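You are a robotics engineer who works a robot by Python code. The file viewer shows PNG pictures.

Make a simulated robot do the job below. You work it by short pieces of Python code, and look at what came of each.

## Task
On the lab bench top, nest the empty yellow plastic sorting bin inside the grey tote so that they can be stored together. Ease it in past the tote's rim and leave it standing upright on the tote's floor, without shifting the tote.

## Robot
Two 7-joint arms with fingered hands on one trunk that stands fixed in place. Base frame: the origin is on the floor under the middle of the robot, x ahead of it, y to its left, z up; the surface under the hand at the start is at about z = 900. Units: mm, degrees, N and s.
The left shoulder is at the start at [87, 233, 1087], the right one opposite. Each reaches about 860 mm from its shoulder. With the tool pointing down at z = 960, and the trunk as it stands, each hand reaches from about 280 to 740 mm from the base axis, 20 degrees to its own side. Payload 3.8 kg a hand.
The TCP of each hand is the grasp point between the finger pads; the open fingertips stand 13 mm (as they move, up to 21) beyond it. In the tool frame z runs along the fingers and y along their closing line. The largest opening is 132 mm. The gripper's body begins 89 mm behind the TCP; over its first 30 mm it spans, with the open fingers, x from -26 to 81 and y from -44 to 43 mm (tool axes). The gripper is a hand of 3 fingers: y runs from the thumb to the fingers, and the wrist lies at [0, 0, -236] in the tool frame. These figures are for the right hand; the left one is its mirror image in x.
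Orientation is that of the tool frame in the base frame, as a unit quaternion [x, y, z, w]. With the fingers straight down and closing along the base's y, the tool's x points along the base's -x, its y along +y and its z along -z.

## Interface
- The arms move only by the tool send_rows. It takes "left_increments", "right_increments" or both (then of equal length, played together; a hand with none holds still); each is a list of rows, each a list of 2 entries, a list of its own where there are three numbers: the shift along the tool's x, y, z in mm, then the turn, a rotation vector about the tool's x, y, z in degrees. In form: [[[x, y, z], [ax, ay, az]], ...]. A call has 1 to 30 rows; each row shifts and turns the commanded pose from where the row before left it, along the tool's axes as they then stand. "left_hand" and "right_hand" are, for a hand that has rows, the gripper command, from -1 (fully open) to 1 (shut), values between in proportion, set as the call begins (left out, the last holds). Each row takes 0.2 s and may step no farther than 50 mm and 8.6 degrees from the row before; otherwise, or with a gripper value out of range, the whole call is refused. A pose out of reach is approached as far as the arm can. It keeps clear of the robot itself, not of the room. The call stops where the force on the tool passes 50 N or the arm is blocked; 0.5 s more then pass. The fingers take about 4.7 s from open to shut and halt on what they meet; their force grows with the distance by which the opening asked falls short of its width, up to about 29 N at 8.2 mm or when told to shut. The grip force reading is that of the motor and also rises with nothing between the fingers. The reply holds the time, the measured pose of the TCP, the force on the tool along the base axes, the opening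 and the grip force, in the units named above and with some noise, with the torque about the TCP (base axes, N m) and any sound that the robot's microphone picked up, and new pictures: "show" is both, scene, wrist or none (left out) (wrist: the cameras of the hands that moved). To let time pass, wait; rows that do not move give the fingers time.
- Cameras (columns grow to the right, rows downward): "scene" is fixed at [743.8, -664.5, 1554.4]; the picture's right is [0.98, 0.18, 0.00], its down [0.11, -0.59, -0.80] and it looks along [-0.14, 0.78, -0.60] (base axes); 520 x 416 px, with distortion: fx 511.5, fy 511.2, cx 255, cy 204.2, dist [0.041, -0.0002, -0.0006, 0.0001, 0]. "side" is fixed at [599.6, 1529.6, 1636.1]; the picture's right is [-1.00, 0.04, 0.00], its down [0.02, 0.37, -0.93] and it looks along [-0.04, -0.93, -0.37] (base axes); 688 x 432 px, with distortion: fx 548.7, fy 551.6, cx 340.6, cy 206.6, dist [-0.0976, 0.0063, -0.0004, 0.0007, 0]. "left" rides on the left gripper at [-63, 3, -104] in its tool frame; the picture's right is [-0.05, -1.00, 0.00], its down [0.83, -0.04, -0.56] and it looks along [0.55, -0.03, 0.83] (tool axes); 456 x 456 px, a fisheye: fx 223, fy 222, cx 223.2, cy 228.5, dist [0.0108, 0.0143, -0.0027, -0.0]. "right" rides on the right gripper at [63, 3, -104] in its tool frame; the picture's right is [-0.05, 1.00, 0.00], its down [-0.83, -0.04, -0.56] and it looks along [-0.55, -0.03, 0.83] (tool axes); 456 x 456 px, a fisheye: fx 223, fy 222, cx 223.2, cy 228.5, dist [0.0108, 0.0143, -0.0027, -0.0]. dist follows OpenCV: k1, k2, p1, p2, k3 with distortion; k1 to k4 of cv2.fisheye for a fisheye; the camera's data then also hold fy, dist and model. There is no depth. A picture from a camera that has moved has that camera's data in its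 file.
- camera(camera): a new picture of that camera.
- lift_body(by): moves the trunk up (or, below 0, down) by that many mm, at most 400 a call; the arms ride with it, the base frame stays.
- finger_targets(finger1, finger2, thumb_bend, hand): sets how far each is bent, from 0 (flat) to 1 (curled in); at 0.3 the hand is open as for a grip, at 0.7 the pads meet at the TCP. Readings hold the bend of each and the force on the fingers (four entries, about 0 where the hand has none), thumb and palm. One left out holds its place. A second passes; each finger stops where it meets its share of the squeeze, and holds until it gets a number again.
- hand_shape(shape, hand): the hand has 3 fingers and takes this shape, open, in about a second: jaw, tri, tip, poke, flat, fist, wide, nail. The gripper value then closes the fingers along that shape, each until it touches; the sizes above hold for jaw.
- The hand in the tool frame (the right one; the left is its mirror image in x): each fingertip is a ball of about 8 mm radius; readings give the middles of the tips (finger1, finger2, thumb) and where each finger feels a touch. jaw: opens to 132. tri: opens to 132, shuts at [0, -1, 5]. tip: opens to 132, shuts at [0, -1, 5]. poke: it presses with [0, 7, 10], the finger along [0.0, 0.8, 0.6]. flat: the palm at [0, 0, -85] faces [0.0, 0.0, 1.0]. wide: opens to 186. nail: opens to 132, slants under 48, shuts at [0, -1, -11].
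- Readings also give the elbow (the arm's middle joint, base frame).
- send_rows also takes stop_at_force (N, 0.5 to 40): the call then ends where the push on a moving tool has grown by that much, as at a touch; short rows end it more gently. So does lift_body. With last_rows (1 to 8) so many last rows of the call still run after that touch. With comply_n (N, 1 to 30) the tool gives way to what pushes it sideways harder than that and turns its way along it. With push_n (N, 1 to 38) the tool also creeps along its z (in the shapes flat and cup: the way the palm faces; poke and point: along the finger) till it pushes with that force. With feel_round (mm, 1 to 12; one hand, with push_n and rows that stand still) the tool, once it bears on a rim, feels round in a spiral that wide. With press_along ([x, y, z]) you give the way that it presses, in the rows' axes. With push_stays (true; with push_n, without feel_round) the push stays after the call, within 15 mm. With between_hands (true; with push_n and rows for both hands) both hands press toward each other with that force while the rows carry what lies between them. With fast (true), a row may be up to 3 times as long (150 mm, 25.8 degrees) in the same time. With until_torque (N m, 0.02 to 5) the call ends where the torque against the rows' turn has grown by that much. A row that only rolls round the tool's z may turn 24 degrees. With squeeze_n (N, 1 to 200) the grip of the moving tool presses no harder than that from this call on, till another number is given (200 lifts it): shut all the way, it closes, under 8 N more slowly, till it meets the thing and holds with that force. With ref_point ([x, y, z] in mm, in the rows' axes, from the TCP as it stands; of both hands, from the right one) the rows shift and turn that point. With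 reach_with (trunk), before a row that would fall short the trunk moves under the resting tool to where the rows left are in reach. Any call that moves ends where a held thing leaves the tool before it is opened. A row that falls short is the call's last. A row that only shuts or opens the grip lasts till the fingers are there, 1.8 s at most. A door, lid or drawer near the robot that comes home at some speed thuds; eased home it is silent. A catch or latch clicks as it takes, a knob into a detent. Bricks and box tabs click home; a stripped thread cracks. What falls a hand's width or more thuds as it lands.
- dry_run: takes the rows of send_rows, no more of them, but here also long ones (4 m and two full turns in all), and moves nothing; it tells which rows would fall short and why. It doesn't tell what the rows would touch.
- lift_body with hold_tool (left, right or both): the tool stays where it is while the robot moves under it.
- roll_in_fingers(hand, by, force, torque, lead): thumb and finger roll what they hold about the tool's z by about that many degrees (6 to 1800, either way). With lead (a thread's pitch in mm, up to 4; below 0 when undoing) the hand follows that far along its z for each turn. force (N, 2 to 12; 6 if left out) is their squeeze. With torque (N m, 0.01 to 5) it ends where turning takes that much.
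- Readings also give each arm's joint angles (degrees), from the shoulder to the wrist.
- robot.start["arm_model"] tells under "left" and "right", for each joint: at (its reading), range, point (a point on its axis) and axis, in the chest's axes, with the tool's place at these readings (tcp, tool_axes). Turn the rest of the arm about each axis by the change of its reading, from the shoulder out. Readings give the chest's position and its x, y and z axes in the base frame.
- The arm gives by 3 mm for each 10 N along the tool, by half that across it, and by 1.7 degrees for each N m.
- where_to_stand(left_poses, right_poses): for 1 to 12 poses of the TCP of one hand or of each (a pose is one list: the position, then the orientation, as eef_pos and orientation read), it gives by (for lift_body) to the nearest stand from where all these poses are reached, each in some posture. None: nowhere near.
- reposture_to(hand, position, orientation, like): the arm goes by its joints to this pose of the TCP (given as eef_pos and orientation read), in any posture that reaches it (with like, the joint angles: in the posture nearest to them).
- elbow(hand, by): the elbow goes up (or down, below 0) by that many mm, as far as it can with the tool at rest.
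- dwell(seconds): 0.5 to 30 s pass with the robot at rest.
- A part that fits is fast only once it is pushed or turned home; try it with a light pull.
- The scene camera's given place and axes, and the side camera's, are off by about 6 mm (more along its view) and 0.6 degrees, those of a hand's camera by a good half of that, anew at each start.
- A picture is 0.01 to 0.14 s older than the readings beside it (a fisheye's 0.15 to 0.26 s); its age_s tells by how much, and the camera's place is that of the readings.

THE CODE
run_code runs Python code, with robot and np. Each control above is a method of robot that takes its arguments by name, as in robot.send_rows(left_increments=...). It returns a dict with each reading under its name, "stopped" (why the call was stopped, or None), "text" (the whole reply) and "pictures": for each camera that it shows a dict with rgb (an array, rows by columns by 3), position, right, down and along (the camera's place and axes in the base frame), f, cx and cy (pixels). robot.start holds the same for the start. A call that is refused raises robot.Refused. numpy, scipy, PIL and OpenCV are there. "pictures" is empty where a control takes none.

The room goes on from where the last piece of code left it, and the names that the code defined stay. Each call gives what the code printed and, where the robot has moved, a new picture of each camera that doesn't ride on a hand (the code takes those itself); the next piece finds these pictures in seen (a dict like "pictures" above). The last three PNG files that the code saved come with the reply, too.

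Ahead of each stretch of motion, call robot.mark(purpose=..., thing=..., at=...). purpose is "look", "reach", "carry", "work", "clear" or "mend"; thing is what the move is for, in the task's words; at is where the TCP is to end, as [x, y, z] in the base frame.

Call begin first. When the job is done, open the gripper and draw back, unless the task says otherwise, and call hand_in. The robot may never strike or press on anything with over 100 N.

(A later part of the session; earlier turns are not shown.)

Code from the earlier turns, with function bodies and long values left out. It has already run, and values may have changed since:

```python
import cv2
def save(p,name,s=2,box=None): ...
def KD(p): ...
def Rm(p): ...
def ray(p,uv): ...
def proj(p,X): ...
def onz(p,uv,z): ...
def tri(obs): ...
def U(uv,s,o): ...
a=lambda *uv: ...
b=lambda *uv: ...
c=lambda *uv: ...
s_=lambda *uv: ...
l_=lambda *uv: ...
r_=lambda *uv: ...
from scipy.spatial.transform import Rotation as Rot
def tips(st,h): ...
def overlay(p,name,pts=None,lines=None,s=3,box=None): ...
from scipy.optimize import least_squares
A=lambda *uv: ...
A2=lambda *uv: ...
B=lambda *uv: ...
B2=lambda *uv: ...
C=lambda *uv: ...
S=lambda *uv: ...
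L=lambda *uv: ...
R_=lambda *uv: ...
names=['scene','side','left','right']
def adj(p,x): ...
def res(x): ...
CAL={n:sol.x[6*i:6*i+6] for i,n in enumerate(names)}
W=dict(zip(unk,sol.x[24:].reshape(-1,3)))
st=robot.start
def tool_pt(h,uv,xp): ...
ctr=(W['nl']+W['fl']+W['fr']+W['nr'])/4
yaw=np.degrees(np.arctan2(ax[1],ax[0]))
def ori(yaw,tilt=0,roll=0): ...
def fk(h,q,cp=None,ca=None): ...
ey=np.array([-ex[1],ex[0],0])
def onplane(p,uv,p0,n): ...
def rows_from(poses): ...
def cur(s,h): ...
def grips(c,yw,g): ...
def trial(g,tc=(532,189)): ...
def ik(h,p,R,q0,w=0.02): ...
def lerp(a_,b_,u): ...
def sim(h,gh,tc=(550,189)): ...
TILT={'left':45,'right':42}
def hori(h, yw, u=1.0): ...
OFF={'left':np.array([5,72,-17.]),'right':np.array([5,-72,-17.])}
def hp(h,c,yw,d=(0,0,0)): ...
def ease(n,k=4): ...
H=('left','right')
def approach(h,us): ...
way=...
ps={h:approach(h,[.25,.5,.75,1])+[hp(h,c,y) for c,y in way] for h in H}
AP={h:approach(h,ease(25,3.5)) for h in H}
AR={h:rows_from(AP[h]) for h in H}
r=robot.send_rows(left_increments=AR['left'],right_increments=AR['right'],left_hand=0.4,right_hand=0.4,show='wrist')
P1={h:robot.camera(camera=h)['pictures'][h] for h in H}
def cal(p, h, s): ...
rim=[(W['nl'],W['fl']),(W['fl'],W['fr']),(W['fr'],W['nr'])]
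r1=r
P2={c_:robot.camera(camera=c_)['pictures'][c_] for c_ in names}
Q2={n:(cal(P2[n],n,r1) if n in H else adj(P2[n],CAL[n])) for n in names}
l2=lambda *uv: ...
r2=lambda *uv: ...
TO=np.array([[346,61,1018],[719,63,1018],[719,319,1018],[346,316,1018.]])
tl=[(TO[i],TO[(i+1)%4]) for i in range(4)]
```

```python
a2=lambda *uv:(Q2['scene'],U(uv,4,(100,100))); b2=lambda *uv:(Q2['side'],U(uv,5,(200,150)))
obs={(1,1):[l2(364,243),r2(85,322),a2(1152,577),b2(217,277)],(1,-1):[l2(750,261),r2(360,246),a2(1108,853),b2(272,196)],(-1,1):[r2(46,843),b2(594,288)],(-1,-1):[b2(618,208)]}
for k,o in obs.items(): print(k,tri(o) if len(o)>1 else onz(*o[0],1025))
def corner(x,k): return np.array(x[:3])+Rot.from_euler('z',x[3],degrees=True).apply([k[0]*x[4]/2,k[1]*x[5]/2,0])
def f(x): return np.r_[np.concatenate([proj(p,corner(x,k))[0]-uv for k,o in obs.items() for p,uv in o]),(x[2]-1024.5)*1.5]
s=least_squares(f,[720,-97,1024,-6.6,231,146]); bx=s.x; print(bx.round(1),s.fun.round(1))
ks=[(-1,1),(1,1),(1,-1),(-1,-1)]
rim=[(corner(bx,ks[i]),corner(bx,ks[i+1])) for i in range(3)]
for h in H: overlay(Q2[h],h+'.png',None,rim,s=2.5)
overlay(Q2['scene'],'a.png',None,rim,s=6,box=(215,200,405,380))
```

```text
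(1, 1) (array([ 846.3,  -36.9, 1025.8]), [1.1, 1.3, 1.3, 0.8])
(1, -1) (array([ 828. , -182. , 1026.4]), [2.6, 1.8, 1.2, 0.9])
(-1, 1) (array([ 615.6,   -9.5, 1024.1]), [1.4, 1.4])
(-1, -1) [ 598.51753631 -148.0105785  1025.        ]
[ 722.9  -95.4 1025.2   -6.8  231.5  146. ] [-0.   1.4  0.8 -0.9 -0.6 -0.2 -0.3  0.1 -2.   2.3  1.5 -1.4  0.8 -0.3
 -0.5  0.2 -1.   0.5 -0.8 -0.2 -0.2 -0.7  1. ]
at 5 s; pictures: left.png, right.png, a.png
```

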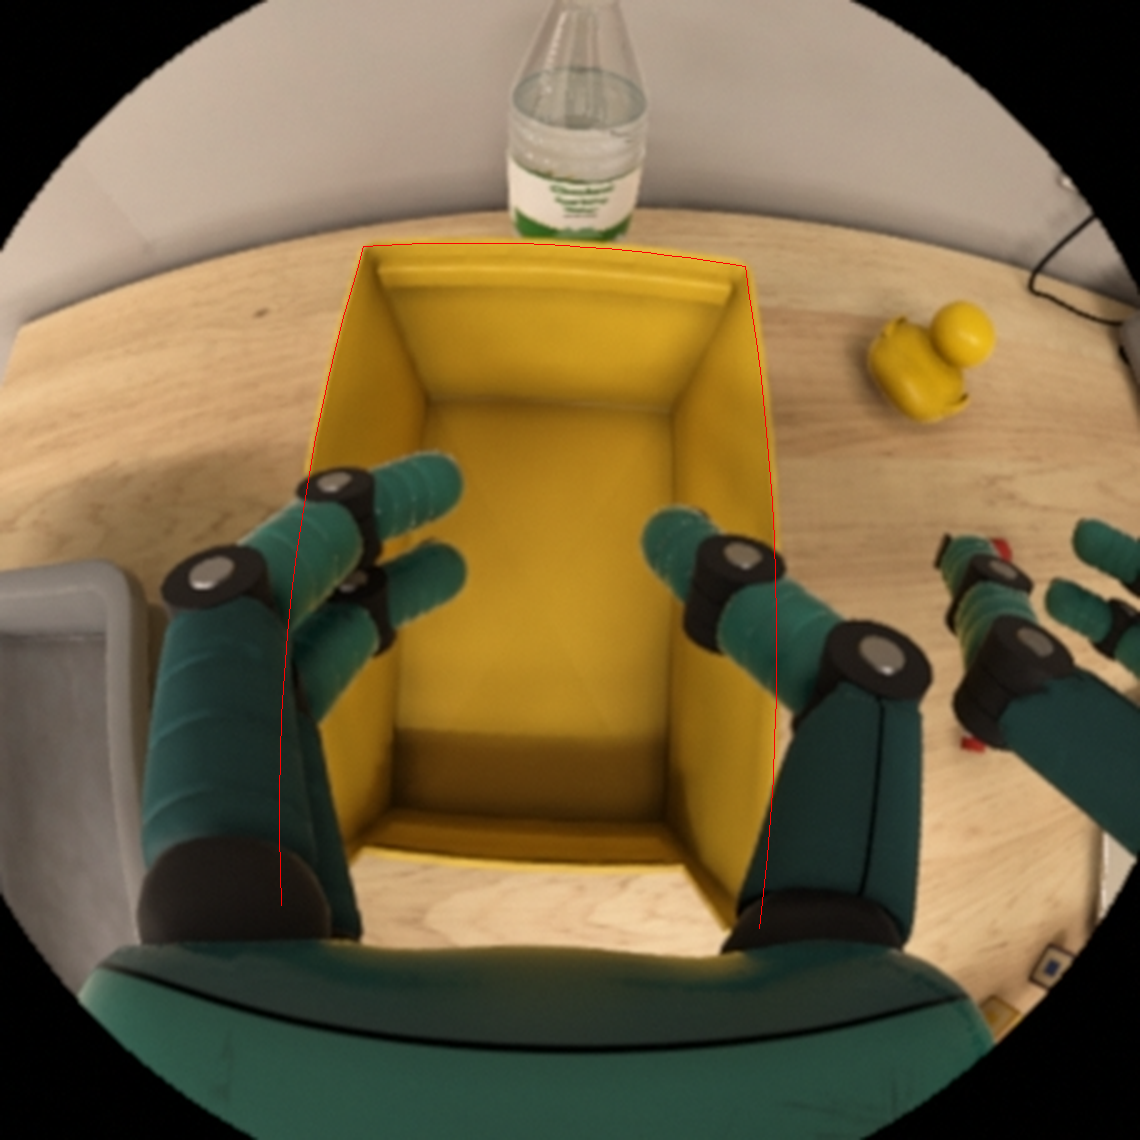

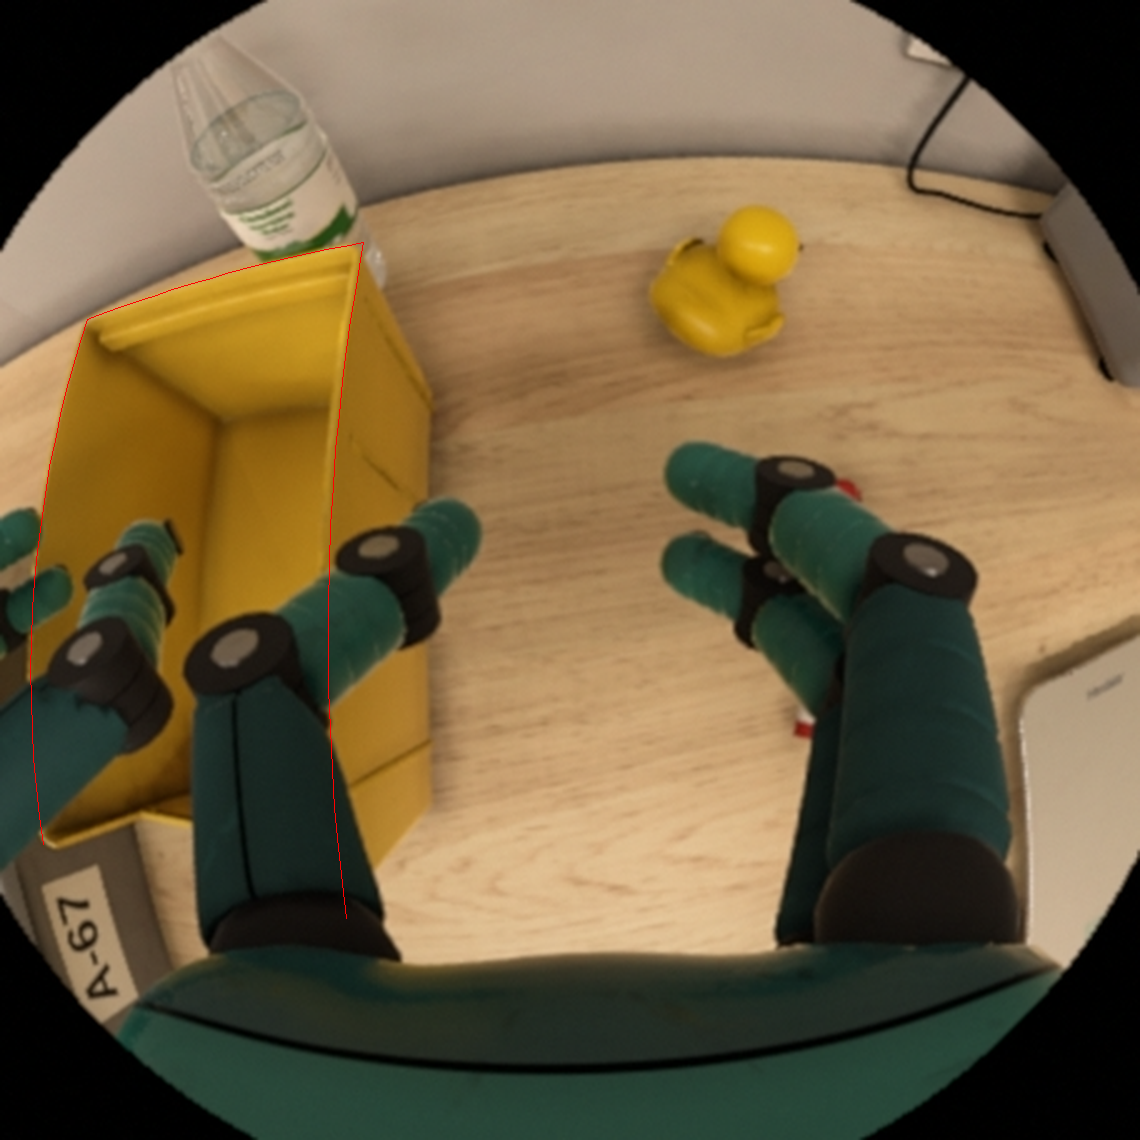

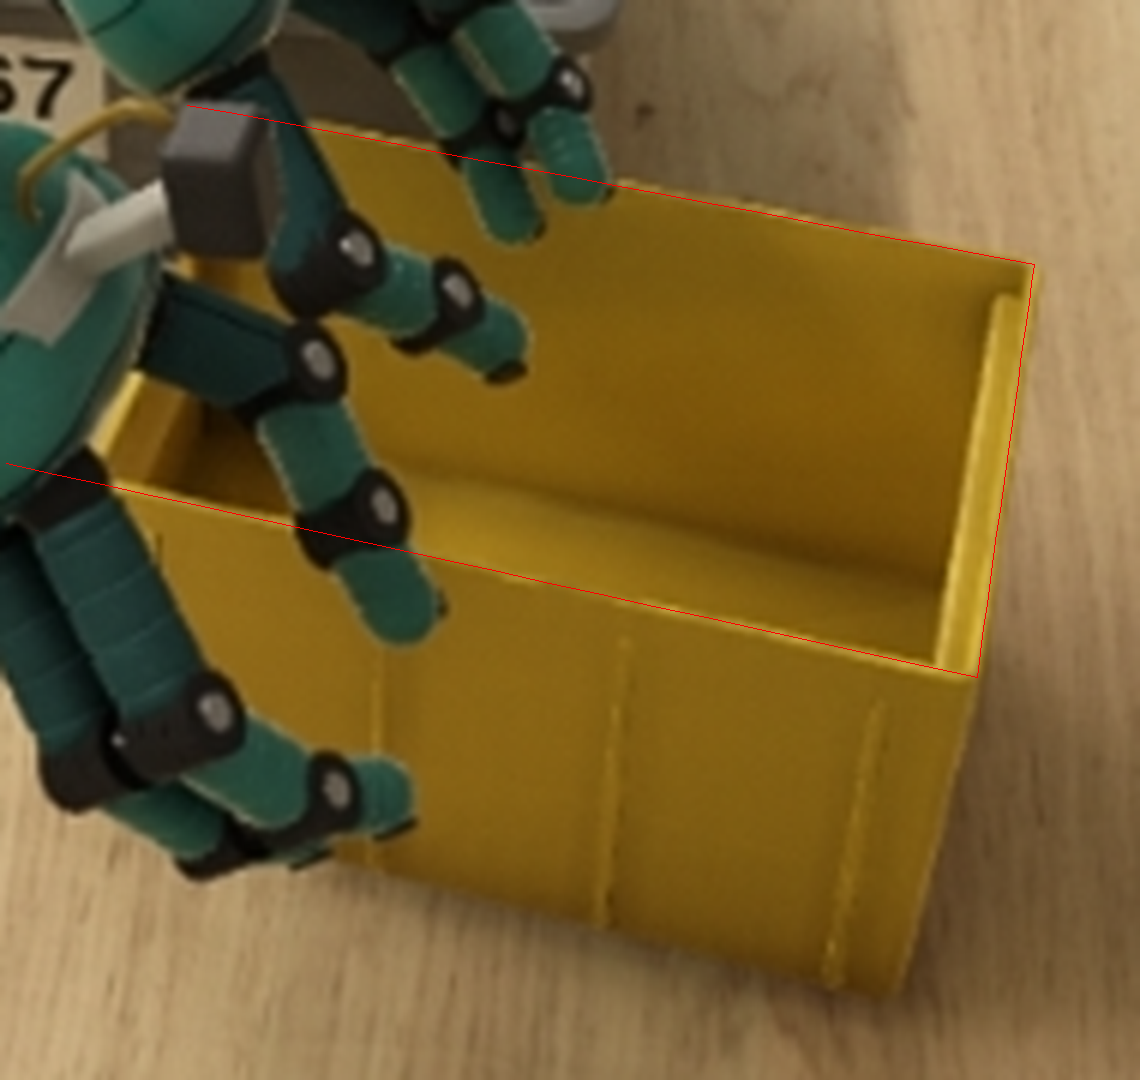

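```python
ctr=np.array([723,-95.3,1025.]); yaw=-6.8
OFF={'left':np.array([5,73,-17.]),'right':np.array([5,-73,-17.])}
def bez(Ps,u):
    Ps=[np.array(p,float) for p in Ps]
    while len(Ps)>1: Ps=[a_*(1-u)+b_*u for a_,b_ in zip(Ps[:-1],Ps[1:])]
    return Ps[0]
ps={}
for h in H:
    c0=cur(r1,h); c1=hp(h,ctr,yaw)
    k1=hp(h,ctr,yaw,(-14,-12,58))[0]; k2=hp(h,ctr,yaw,(-8,2,62))[0]; k3=hp(h,ctr,yaw,(-3,0,40))[0]
    ps[h]=[c0]+[(bez([c0[0],k1,k2,k3,c1[0]],u),lerp(c0,c1,u)[1]) for u in ease(11,3)]
print([((p-ctr)@ey).round(0).item() for p,_ in ps['left']],[p[2].round(0).item() for p,_ in ps['left']])
RW={h:rows_from(ps[h]) for h in H}
d=robot.dry_run(left_increments=RW['left'],right_increments=RW['right'])['text']; print(d)
assert d.startswith('every row')
robot.mark(purpose='reach',thing='yellow plastic sorting bin',at=[float(v) for v in hp('right',ctr,yaw)[0]])
r=robot.send_rows(left_increments=RW['left'],right_increments=RW['right'],show='wrist')
print(r['text']); print([hp(h,ctr,yaw)[0] for h in H])
for h in H: overlay(cal(r['pictures'][h],h,r),h+'.png',np.r_[tips(r,'left'),tips(r,'right')],rim,s=2)
```

```text
[-4.0, 3.0, 18.0, 37.0, 52.0, 62.0, 69.0, 72.0, 73.0, 73.0, 73.0, 73.0] [1062.0, 1063.0, 1064.0, 1065.0, 1064.0, 1061.0, 1056.0, 1048.0, 1036.0, 1022.0, 1012.0, 1008.0]
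every row is in reach
left fingertips at the last pose, as now bent (base frame): [[751.0, 3.0, 1013.0], [734.0, 5.0, 996.0], [735.0, -53.0, 1005.0]]
right fingertips at the last pose, as now bent (base frame): [[728.0, -198.0, 1014.0], [711.0, -196.0, 998.0], [725.0, -140.0, 1007.0]]
clock: 8.0
left_eef_pos: [736.1, -23.1, 1007.9]
left_orientation: [0.054, 0.921, -0.023, 0.384]
left_ft_force: [-0.3, -1.1, 0.1]
left_moment: [0.02, 0.0, -0.03]
left_finger_gap: 40.3
left_gripper_force: 0.1
left_shape: jaw
left_bend: [0.58, 0.58, 0.58]
left_finger forces: [0.1, 0.0, 0.0, 0.0, 0.0, 0.0]
left_fingertips: [[-12.6, 27.3, 5.2], [11.5, 28.3, 4.7], [0.3, -29.3, 4.3]]
left_joint angles: [129.0, 35.3, -85.0, 69.2, -113.1, 65.3, -26.3]
left_elbow: [402.3, 242.5, 1168.8]
right_eef_pos: [720.7, -168.0, 1009.7]
right_orientation: [0.932, -0.056, 0.358, 0.02]
right_ft_force: [0.0, 0.7, 0.1]
right_moment: [0.0, -0.04, -0.01]
right_finger_gap: 39.6
right_gripper_force: 0.0
right_shape: jaw
right_bend: [0.58, 0.58, 0.58]
right_finger forces: [0.0, 0.0, 0.0, 0.1, 0.1, 0.1]
right_fingertips: [[12.3, 27.6, 5.1], [-11.8, 28.4, 5.3], [0.6, -29.2, 4.1]]
right_joint angles: [124.7, 59.4, -82.8, 86.5, -112.8, 71.7, -23.0]
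right_elbow: [364.9, -374.5, 1172.5]
left joints allow a turn about the tool's z of: [150.0, -220.0]
right joints allow a turn about the tool's z of: [230.0, -150.0]
trunk travel left (down, up): [-376.0, 105.0]
chest position: [39.3, -0.6, 1075.3]
chest axes: [[0.8936, 0.0, -0.4488], [0.0, 1.0, 0.0], [0.4488, 0.0, 0.8936]]
[array([ 736.60831723,  -23.40553775, 1008.        ]), array([ 719.32133785, -168.37850193, 1008.        ])]
at 8 s; pictures: scene, side, left.png, right.png
```

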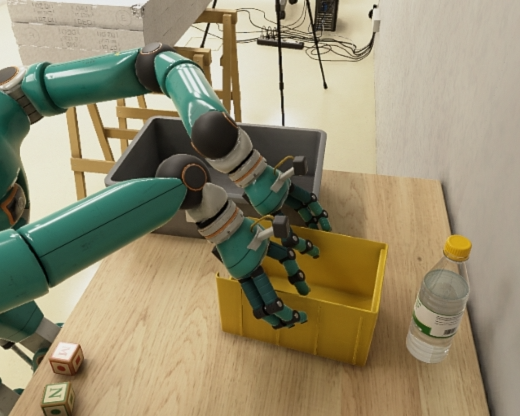

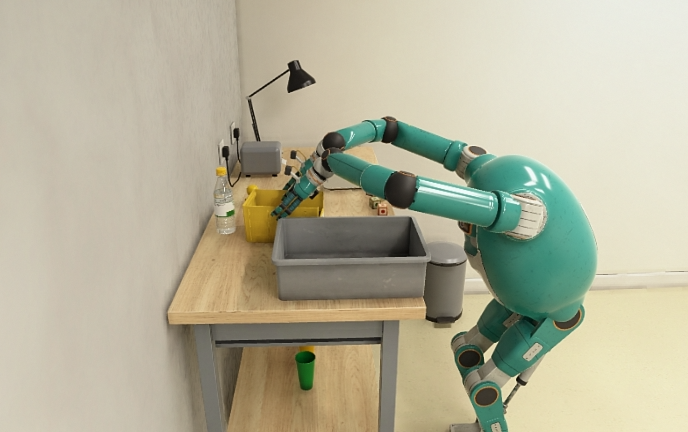

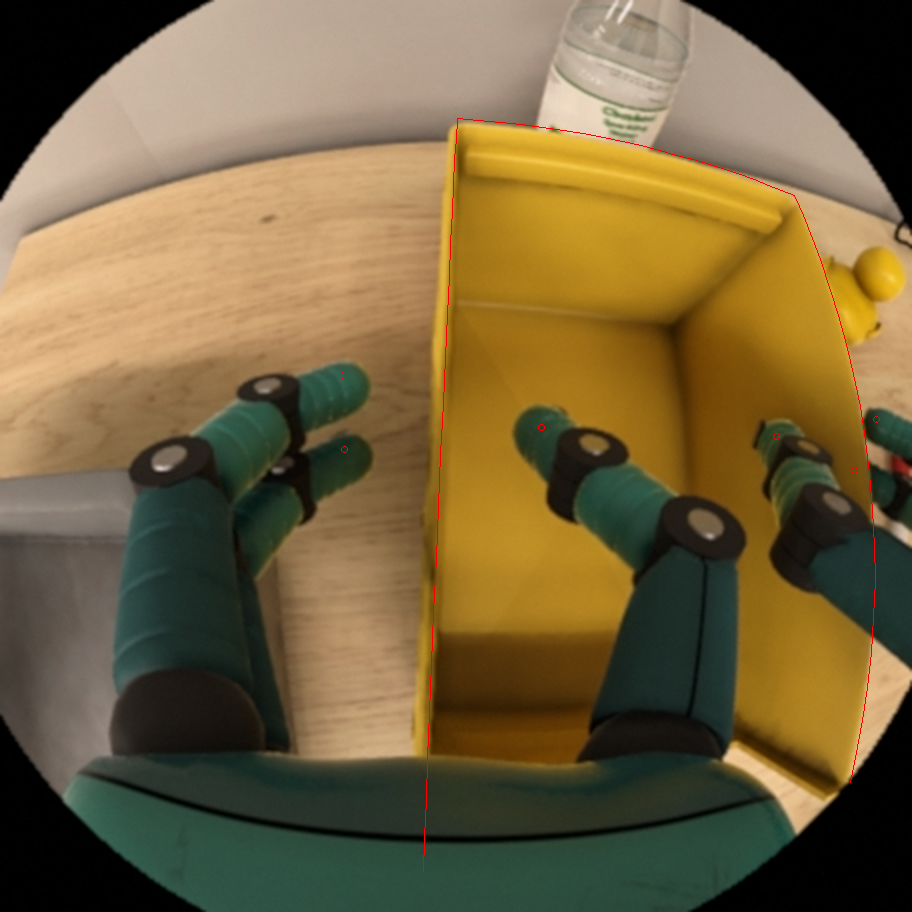

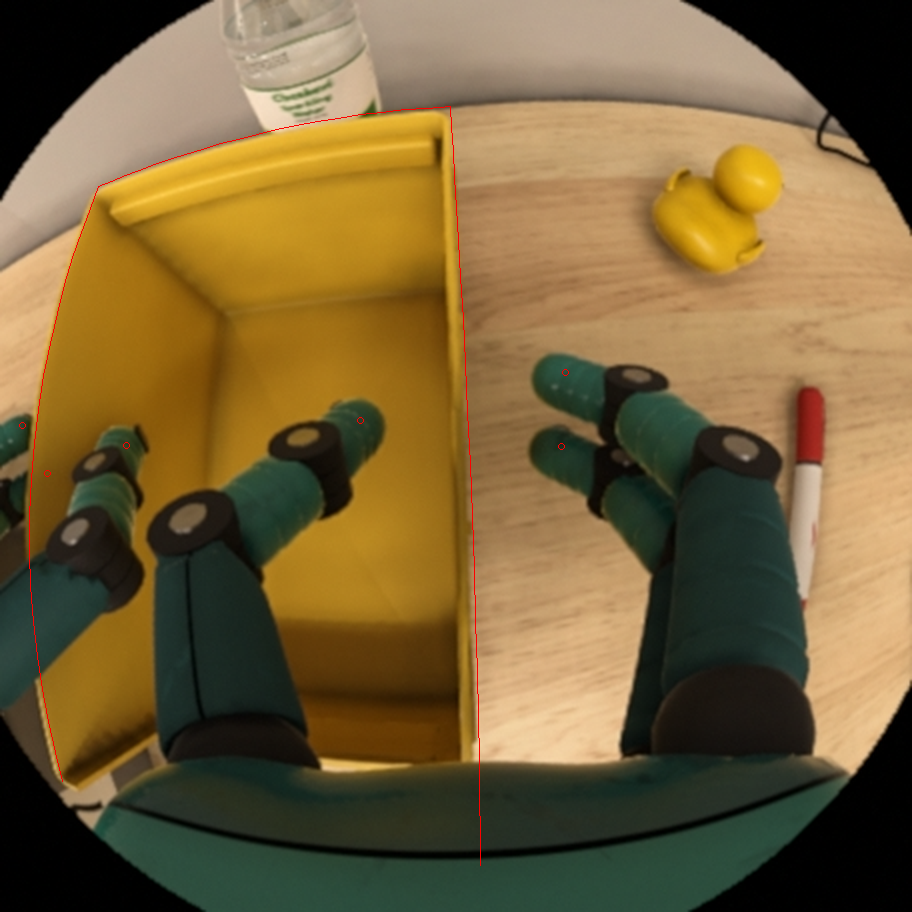

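```python
Z=[[0,0,0],[0,0,0]]
robot.mark(purpose='reach',thing='yellow plastic sorting bin',at=[float(v) for v in r['right_eef_pos']])
r=robot.send_rows(left_increments=[Z],right_increments=[Z],left_hand=1,right_hand=1,show='wrist')
print(r['text'])
for h in H: save(r['pictures'][h],h+'.png',2)
```

```text
clock: 10.3
left_eef_pos: [736.3, -23.3, 1007.8]
left_orientation: [0.054, 0.922, -0.023, 0.384]
left_ft_force: [-0.2, -0.4, 0.4]
left_mean force: [0.0, 0.11, 0.17]
left_moment: [0.04, 0.06, 0.0]
left_finger_gap: 1.7
left_gripper_force: 29.2
left_shape: jaw
left_bend: [0.7, 0.7, 0.72]
left_finger forces: [10.3, 10.3, 0.1, 0.0, 20.8, 0.1]
left_fingertips: [[-12.5, 8.6, 4.6], [11.5, 7.3, 3.8], [0.1, -5.5, 3.5]]
left_touch: [[-11.5, 3.2, 3.0], [11.3, 1.8, 4.2], [-0.3, 0.3, 3.0]]
left_joint angles: [129.1, 35.2, -84.9, 69.2, -113.1, 65.3, -26.3]
left_elbow: [403.2, 240.9, 1169.2]
right_eef_pos: [720.7, -168.2, 1009.2]
right_orientation: [0.932, -0.057, 0.358, 0.021]
right_ft_force: [0.6, 0.1, -0.4]
right_mean force: [-0.11, 0.0, 0.05]
right_moment: [-0.01, 0.0, -0.04]
right_finger_gap: 0.0
right_gripper_force: 28.7
right_shape: jaw
right_bend: [0.71, 0.71, 0.71]
right_finger forces: [13.3, 13.2, 0.0, 0.0, 26.7, 0.1]
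right_fingertips: [[11.7, 6.5, 5.4], [-11.8, 5.7, 5.3], [0.7, -7.0, 3.4]]
right_touch: [[11.9, 2.9, 5.2], [-11.0, 1.6, 6.0], [0.7, -1.6, 2.9]]
right_joint angles: [124.7, 59.3, -82.8, 86.5, -112.8, 71.8, -23.0]
right_elbow: [364.9, -374.5, 1172.5]
left joints allow a turn about the tool's z of: [150.0, -220.0]
right joints allow a turn about the tool's z of: [230.0, -150.0]
trunk travel left (down, up): [-376.0, 105.0]
chest position: [39.5, -0.7, 1075.2]
chest axes: [[0.8935, 0.0, -0.4491], [0.0, 1.0, 0.0001], [0.4491, -0.0001, 0.8935]]
at 10 s; pictures: scene, side, left.png, right.png
```

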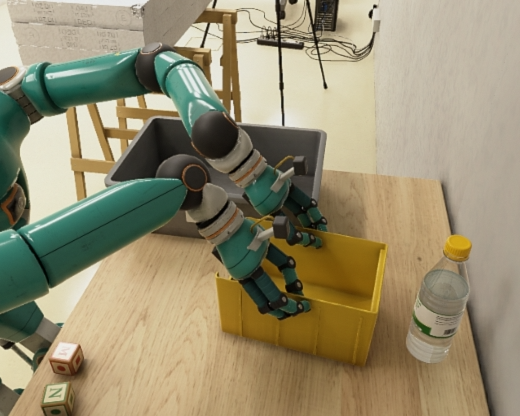

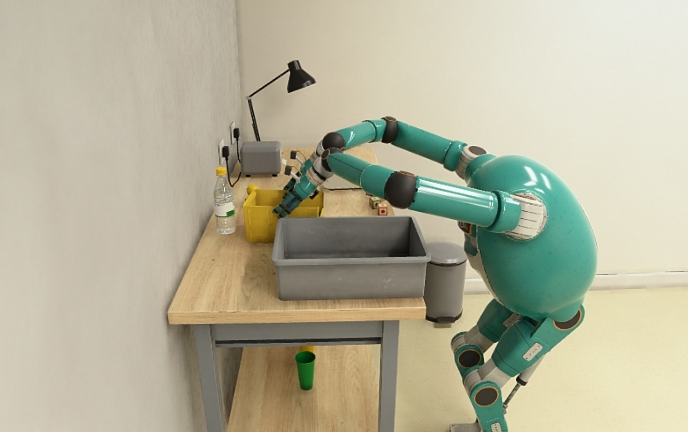

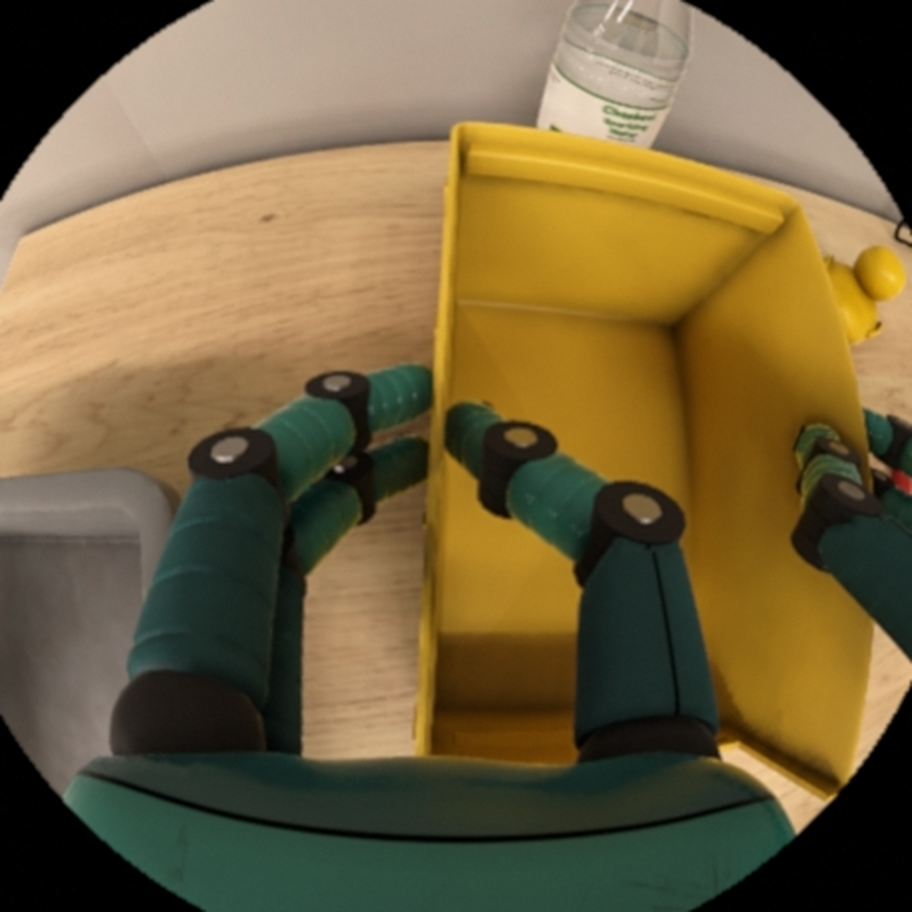

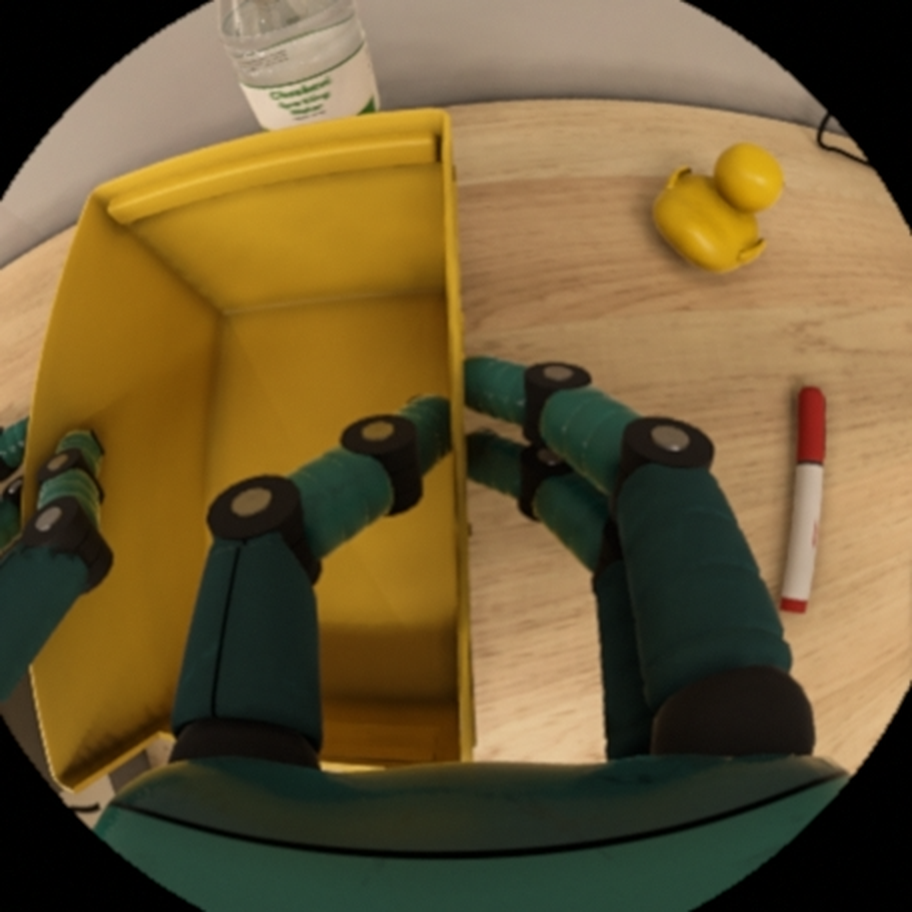

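```python
rg=r
Rz=lambda a_:Rot.from_euler('z',a_,degrees=True)
G={h:(Rz(yaw).inv().apply(cur(rg,h)[0]-ctr),Rz(yaw).inv()*cur(rg,h)[1]) for h in H}
def held(h,c,yw): return np.array(c,float)+Rz(yw).apply(G[h][0]),Rz(yw)*G[h][1]
def bin_rows(path): return {h:rows_from([held(h,c,y) for c,y in path]) for h in H}
tc=np.array([545,189.5]); tyaw=0.4
cp=[ctr,[712,-97,1120],[700,-100,1215],[670,-90,1190],[570,110,1190],[*tc,1190],[*tc,1168]]
uu=np.linspace(0,1,400); cv_=np.array([bez(cp,u) for u in uu]); sl=np.r_[0,np.cumsum(np.linalg.norm(np.diff(cv_,axis=0),axis=1))]
path=[(ctr,yaw)]
for u in ease(28,5):
    c_=np.array([np.interp(u*sl[-1],sl,cv_[:,i]) for i in range(3)]); w=np.clip((u-.25)/.7,0,1); w=w*w*(3-2*w)
    path.append((c_,yaw+(tyaw-yaw)*w))
for c_,y in path:
    cs=np.array([corner([*c_,y,234,152],k) for k in ks]); print(c_.round(0),round(y,1),'ymax',cs[:,1].max().round(0),'xmax',cs[:,0].max().round(0),'bottom',round(c_[2]-125))
RW=bin_rows(path)
print(robot.dry_run(left_increments=RW['left'],right_increments=RW['right'])['text'])
R2=bin_rows(path+[(np.r_[tc,1100],tyaw),(np.r_[tc,1022],tyaw)])
print(robot.dry_run(left_increments=R2['left'],right_increments=R2['right'])['text'])
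```

```text
[ 723.  -95. 1025.] -6.8 ymax -6.0 xmax 848.0 bottom 900
[ 723.  -95. 1028.] -6.8 ymax -6.0 xmax 848.0 bottom 903
[ 722.  -95. 1034.] -6.8 ymax -6.0 xmax 847.0 bottom 909
[ 721.  -96. 1045.] -6.8 ymax -6.0 xmax 846.0 bottom 920
[ 719.  -96. 1059.] -6.8 ymax -7.0 xmax 844.0 bottom 934
[ 716.  -96. 1078.] -6.8 ymax -7.0 xmax 841.0 bottom 953
[ 713.  -96. 1097.] -6.8 ymax -6.0 xmax 838.0 bottom 972
[ 709.  -94. 1116.] -6.8 ymax -5.0 xmax 834.0 bottom 991
[ 703.  -91. 1135.] -6.8 ymax -2.0 xmax 828.0 bottom 1010
[ 695.  -85. 1152.] -6.7 ymax 5.0 xmax 820.0 bottom 1027
[ 685.  -74. 1165.] -6.5 ymax 15.0 xmax 810.0 bottom 1040
[ 675.  -61. 1174.] -6.2 ymax 27.0 xmax 799.0 bottom 1049
[ 664.  -45. 1181.] -5.8 ymax 42.0 xmax 788.0 bottom 1056
[ 653.  -29. 1184.] -5.3 ymax 57.0 xmax 777.0 bottom 1059
[ 643.  -13. 1187.] -4.7 ymax 73.0 xmax 766.0 bottom 1062
[ 633.    4. 1188.] -4.1 ymax 88.0 xmax 755.0 bottom 1063
[ 623.   21. 1189.] -3.4 ymax 104.0 xmax 745.0 bottom 1064
[ 614.   39. 1189.] -2.8 ymax 120.0 xmax 735.0 bottom 1064
[ 605.   56. 1189.] -2.1 ymax 137.0 xmax 725.0 bottom 1064
[ 596.   74. 1189.] -1.5 ymax 153.0 xmax 715.0 bottom 1064
[ 587.   91. 1188.] -0.9 ymax 169.0 xmax 706.0 bottom 1063
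[ 579.  109. 1187.] -0.5 ymax 186.0 xmax 697.0 bottom 1062
[ 571.  127. 1186.] -0.1 ymax 203.0 xmax 688.0 bottom 1061
[ 563.  145. 1184.] 0.2 ymax 221.0 xmax 680.0 bottom 1059
[ 556.  162. 1182.] 0.4 ymax 239.0 xmax 673.0 bottom 1057
[ 550.  175. 1179.] 0.4 ymax 252.0 xmax 668.0 bottom 1054
[ 547.  184. 1175.] 0.4 ymax 261.0 xmax 664.0 bottom 1050
[ 545.  189. 1171.] 0.4 ymax 266.0 xmax 663.0 bottom 1046
[ 545.  190. 1168.] 0.4 ymax 266.0 xmax 663.0 bottom 1043
every row is in reach
left fingertips at the last pose, as now bent (base frame): [[560.0, 271.0, 1157.0], [543.0, 270.0, 1140.0], [551.0, 256.0, 1149.0]]
right fingertips at the last pose, as now bent (base frame): [[562.0, 109.0, 1156.0], [544.0, 110.0, 1140.0], [551.0, 123.0, 1150.0]]
every row is in reach
left fingertips at the last pose, as now bent (base frame): [[560.0, 271.0, 1011.0], [543.0, 271.0, 994.0], [551.0, 257.0, 1003.0]]
right fingertips at the last pose, as now bent (base frame): [[562.0, 109.0, 1010.0], [544.0, 110.0, 994.0], [552.0, 123.0, 1004.0]]
at 10 s; pictures: scene, side
```

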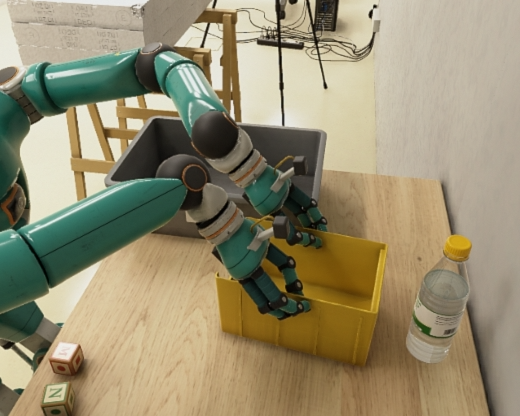

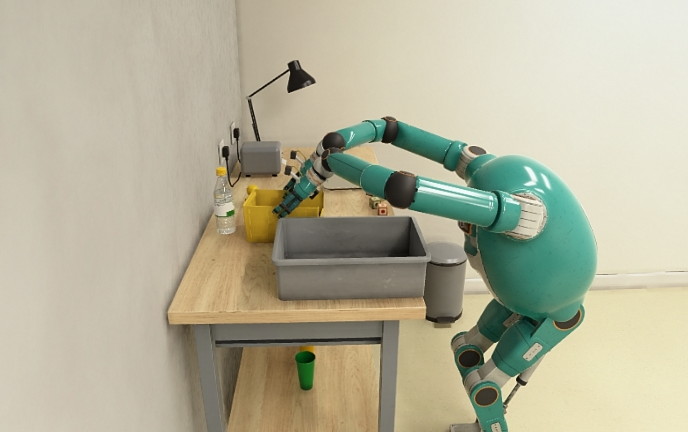

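```python
robot.mark(purpose='carry',thing='yellow plastic sorting bin',at=[float(v) for v in held('right',np.r_[tc,1028],tyaw)[0]])
r=robot.send_rows(left_increments=RW['left'],right_increments=RW['right'],show='wrist')
print(r['text']); print([held(h,*path[-1])[0] for h in H])
def binlines(c_,y):
    x=[*c_,y,231.5,146]; return [(corner(x,ks[i]),corner(x,ks[i+1])) for i in range(3)]
for h in H: overlay(cal(r['pictures'][h],h,r),h+'.png',None,tl+binlines(*path[-1]),s=2)
overlay(adj(robot.camera(camera='side')['pictures']['side'],CAL['side']),'b.png',None,tl+binlines(*path[-1]),s=4,box=(200,100,480,330))
```

```text
clock: 16.3
left_eef_pos: [549.1, 262.2, 1151.4]
left_orientation: [-0.002, 0.924, 0.002, 0.382]
left_ft_force: [-0.8, -1.8, -1.4]
left_moment: [0.02, 0.06, -0.01]
left_finger_gap: 2.0
left_gripper_force: 28.8
left_shape: jaw
left_bend: [0.71, 0.71, 0.71]
left_finger forces: [11.9, 12.8, 0.1, 0.0, 26.8, 0.0]
left_fingertips: [[-12.5, 8.6, 4.6], [12.6, 7.3, 4.4], [0.1, -5.5, 3.5]]
left_touch: [[-12.4, 1.8, 4.4], [12.0, 2.1, 4.0], [0.3, -0.9, 2.7]]
left_joint angles: [138.3, 91.6, -73.7, 117.0, -95.0, 83.5, -31.8]
left_elbow: [224.6, 494.6, 1215.1]
right_eef_pos: [551.8, 116.7, 1152.0]
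right_orientation: [0.933, 0.005, 0.36, -0.004]
right_ft_force: [0.9, 2.3, -1.1]
right_moment: [0.03, -0.01, -0.06]
right_finger_gap: 0.0
right_gripper_force: 28.7
right_shape: jaw
right_bend: [0.71, 0.71, 0.71]
right_finger forces: [14.1, 11.6, 0.0, 0.0, 27.9, 0.0]
right_fingertips: [[11.7, 6.5, 5.4], [-11.8, 5.3, 3.9], [0.7, -7.0, 3.4]]
right_touch: [[11.8, 1.8, 5.3], [-11.0, 0.9, 4.1], [0.2, -2.0, 3.7]]
right_joint angles: [148.8, 27.3, -75.6, 78.3, -100.6, 93.7, -8.2]
right_elbow: [352.2, -177.1, 1268.3]
left joints allow a turn about the tool's z of: [140.0, -200.0]
right joints allow a turn about the tool's z of: [190.0, -160.0]
trunk travel left (down, up): [-376.0, 105.0]
chest position: [39.5, -0.5, 1075.6]
chest axes: [[0.8937, 0.0, -0.4486], [0.0, 1.0, -0.0001], [0.4486, 0.0001, 0.8937]]
[array([ 549.17113271,  262.5991905 , 1150.8       ]), array([ 551.85492891,  116.88657184, 1152.2       ])]
at 16 s; pictures: scene, side, left.png, right.png, b.png
```

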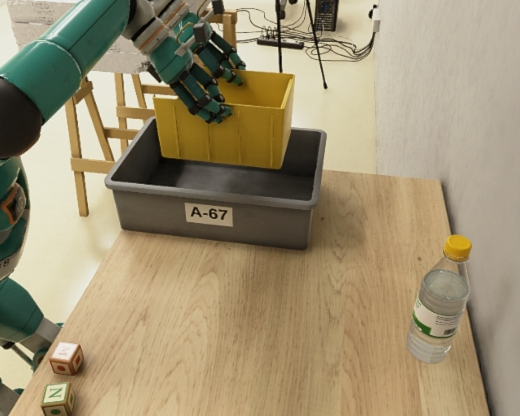

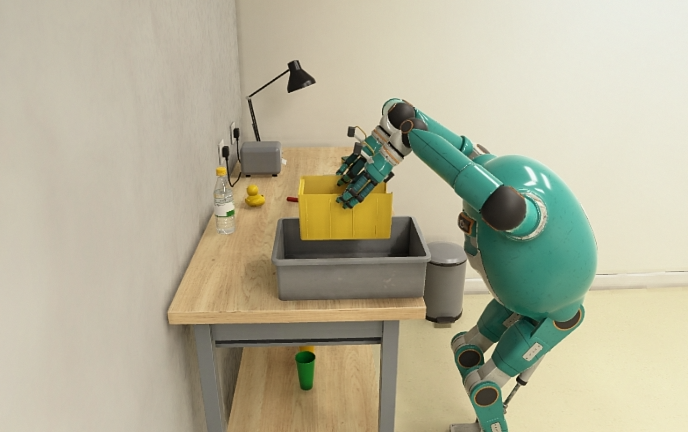

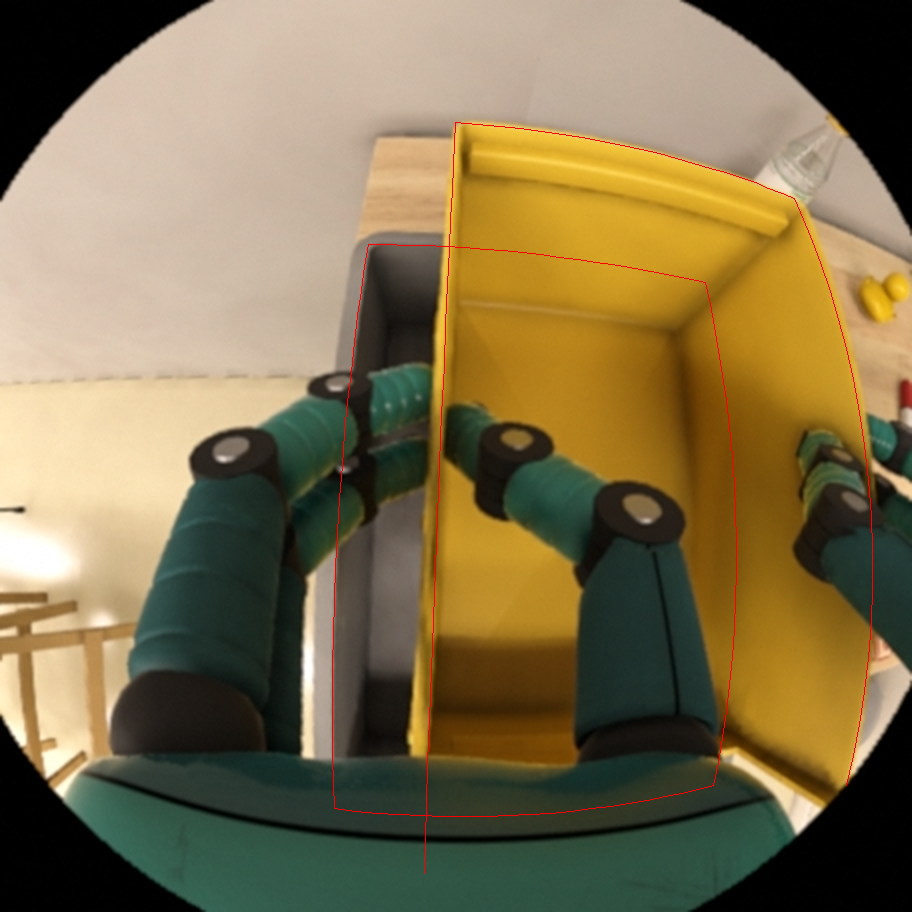

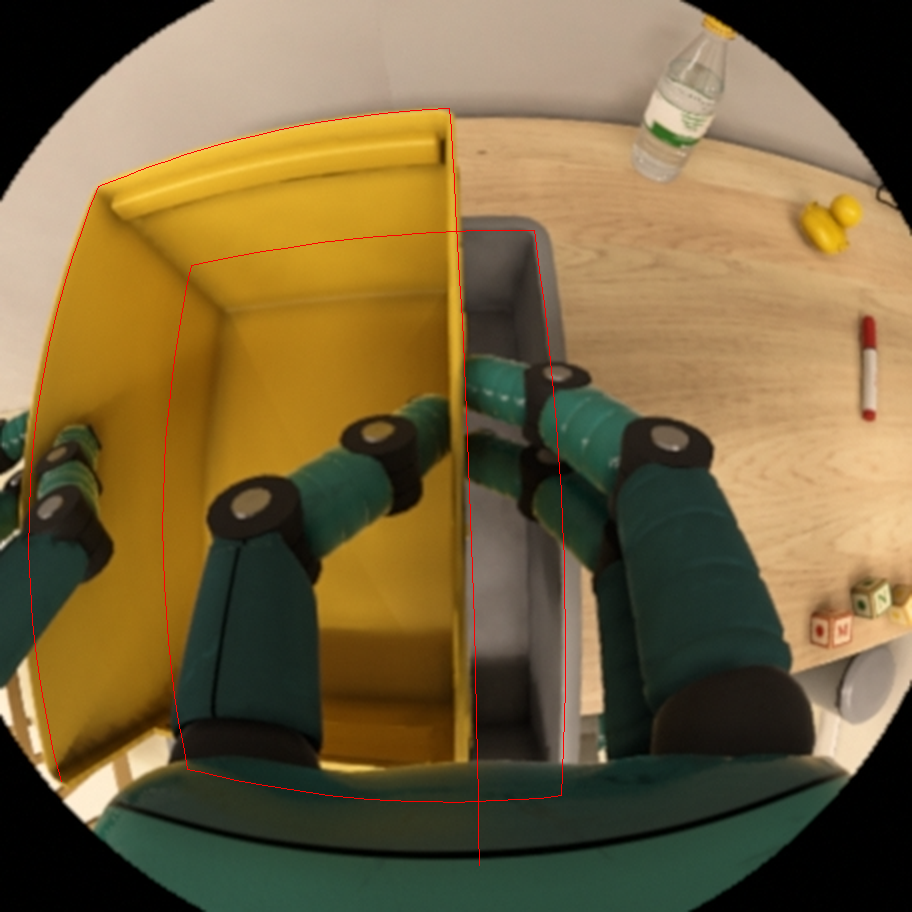

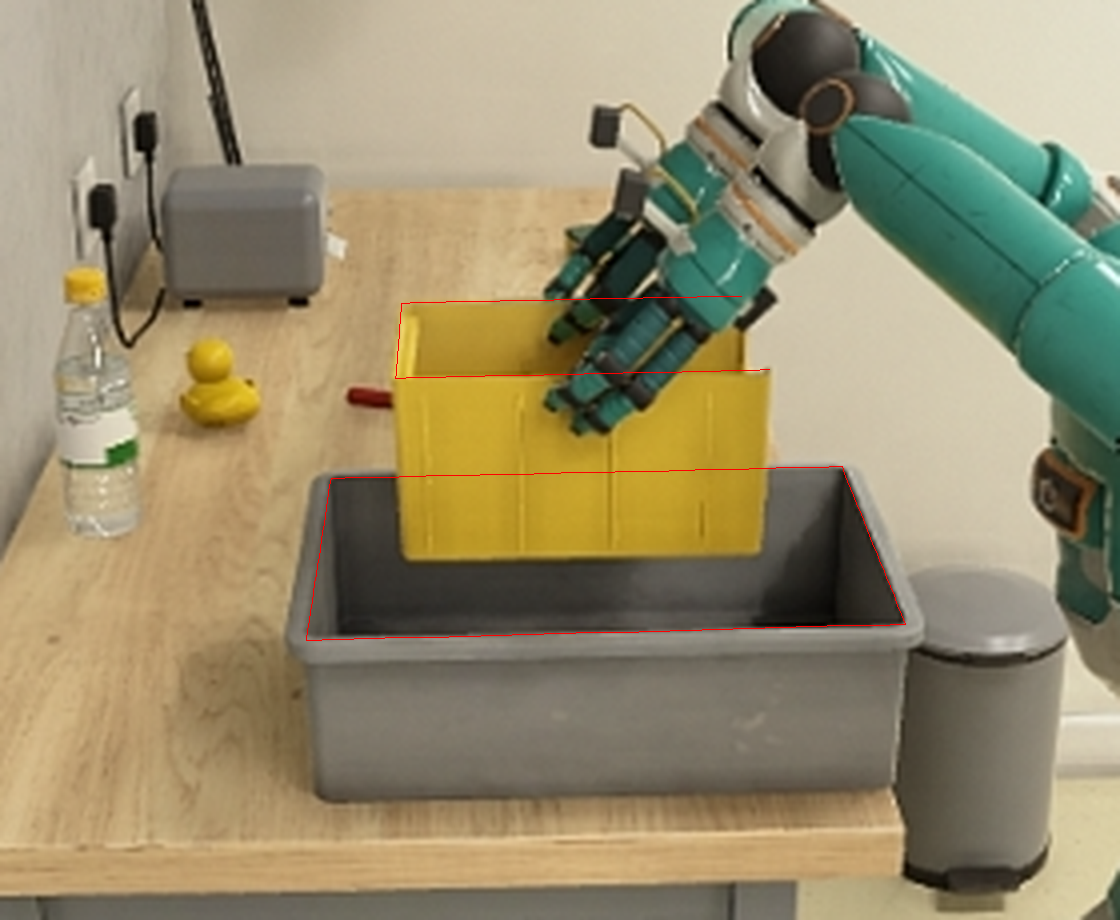

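```python
robot.mark(purpose='carry',thing='yellow plastic sorting bin',at=[float(v) for v in held('right',np.r_[tc,1028],tyaw)[0]])
path2=[path[-1]]+[(np.r_[tc,1168-128*u],tyaw) for u in ease(14,4)]
RW=bin_rows(path2)
r=robot.send_rows(left_increments=RW['left'],right_increments=RW['right'])
print(r['stopped'],[(r[h+'_eef_pos'],r[h+'_ft_force']) for h in H])
if r['stopped'] is None and all(np.linalg.norm(r[h+'_ft_force'])<8 and r[h+'_ft_force'][2]<2 for h in H):
    RW=bin_rows([(np.r_[tc,1040-1.4*i],tyaw) for i in range(14)])
    r=robot.send_rows(left_increments=RW['left'],right_increments=RW['right'],stop_at_force=2.5,show='wrist')
    print(r['text'])
    for h in H: overlay(cal(r['pictures'][h],h,r),h+'.png',None,tl,s=2)
```

```text
None [([549.8, 261.4, 1022.4], [0.3, -1.3, -1.7]), ([550.2, 116.4, 1024.5], [0.6, 1.1, -1.6])]
clock: 22.0
left_eef_pos: [548.9, 262.7, 1012.9]
left_orientation: [-0.003, 0.924, 0.002, 0.382]
left_ft_force: [0.3, -1.6, -2.4]
left_moment: [0.05, 0.02, 0.0]
left_finger_gap: 1.9
left_gripper_force: 28.4
left_shape: jaw
left_bend: [0.71, 0.71, 0.72]
left_finger forces: [12.8, 12.7, 0.2, 0.0, 26.7, 0.0]
left_fingertips: [[-12.2, 7.7, 4.1], [12.6, 7.3, 4.4], [0.1, -5.5, 3.5]]
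left_touch: [[-12.1, 2.5, 5.0], [11.3, 1.7, 4.2], [-0.2, -0.5, 3.1]]
left_joint angles: [124.5, 95.3, -82.0, 131.3, -112.6, 69.7, -17.9]
left_elbow: [220.7, 512.9, 1185.6]
right_eef_pos: [549.7, 116.9, 1013.8]
right_orientation: [0.933, 0.004, 0.36, -0.003]
right_ft_force: [1.2, 2.7, -0.9]
right_moment: [0.01, 0.0, 0.0]
right_finger_gap: 0.0
right_gripper_force: 28.7
right_shape: jaw
right_bend: [0.71, 0.71, 0.71]
right_finger forces: [14.8, 11.5, 0.1, 0.1, 27.3, 0.1]
right_fingertips: [[12.0, 6.4, 5.1], [-11.8, 5.3, 3.9], [0.4, -8.5, 3.9]]
right_touch: [[11.6, 1.1, 4.5], [-10.6, 1.1, 4.1], [0.6, -2.0, 4.0]]
right_joint angles: [138.6, 26.7, -83.5, 92.3, -109.8, 86.9, 6.7]
right_elbow: [381.5, -182.4, 1213.9]
left joints allow a turn about the tool's z of: [150.0, -190.0]
right joints allow a turn about the tool's z of: [180.0, -180.0]
trunk travel left (down, up): [-376.0, 105.0]
chest position: [39.2, -0.6, 1075.6]
chest axes: [[0.8939, 0.0, -0.4483], [0.0, 1.0, 0.0], [0.4483, 0.0, 0.8939]]
stopped in row 10 (left hand): the force on the tool changed by as much as was asked; the commanded pose now lies on the row's line, as far along as the tool got
at 22 s; pictures: scene, side, left.png, right.png
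```

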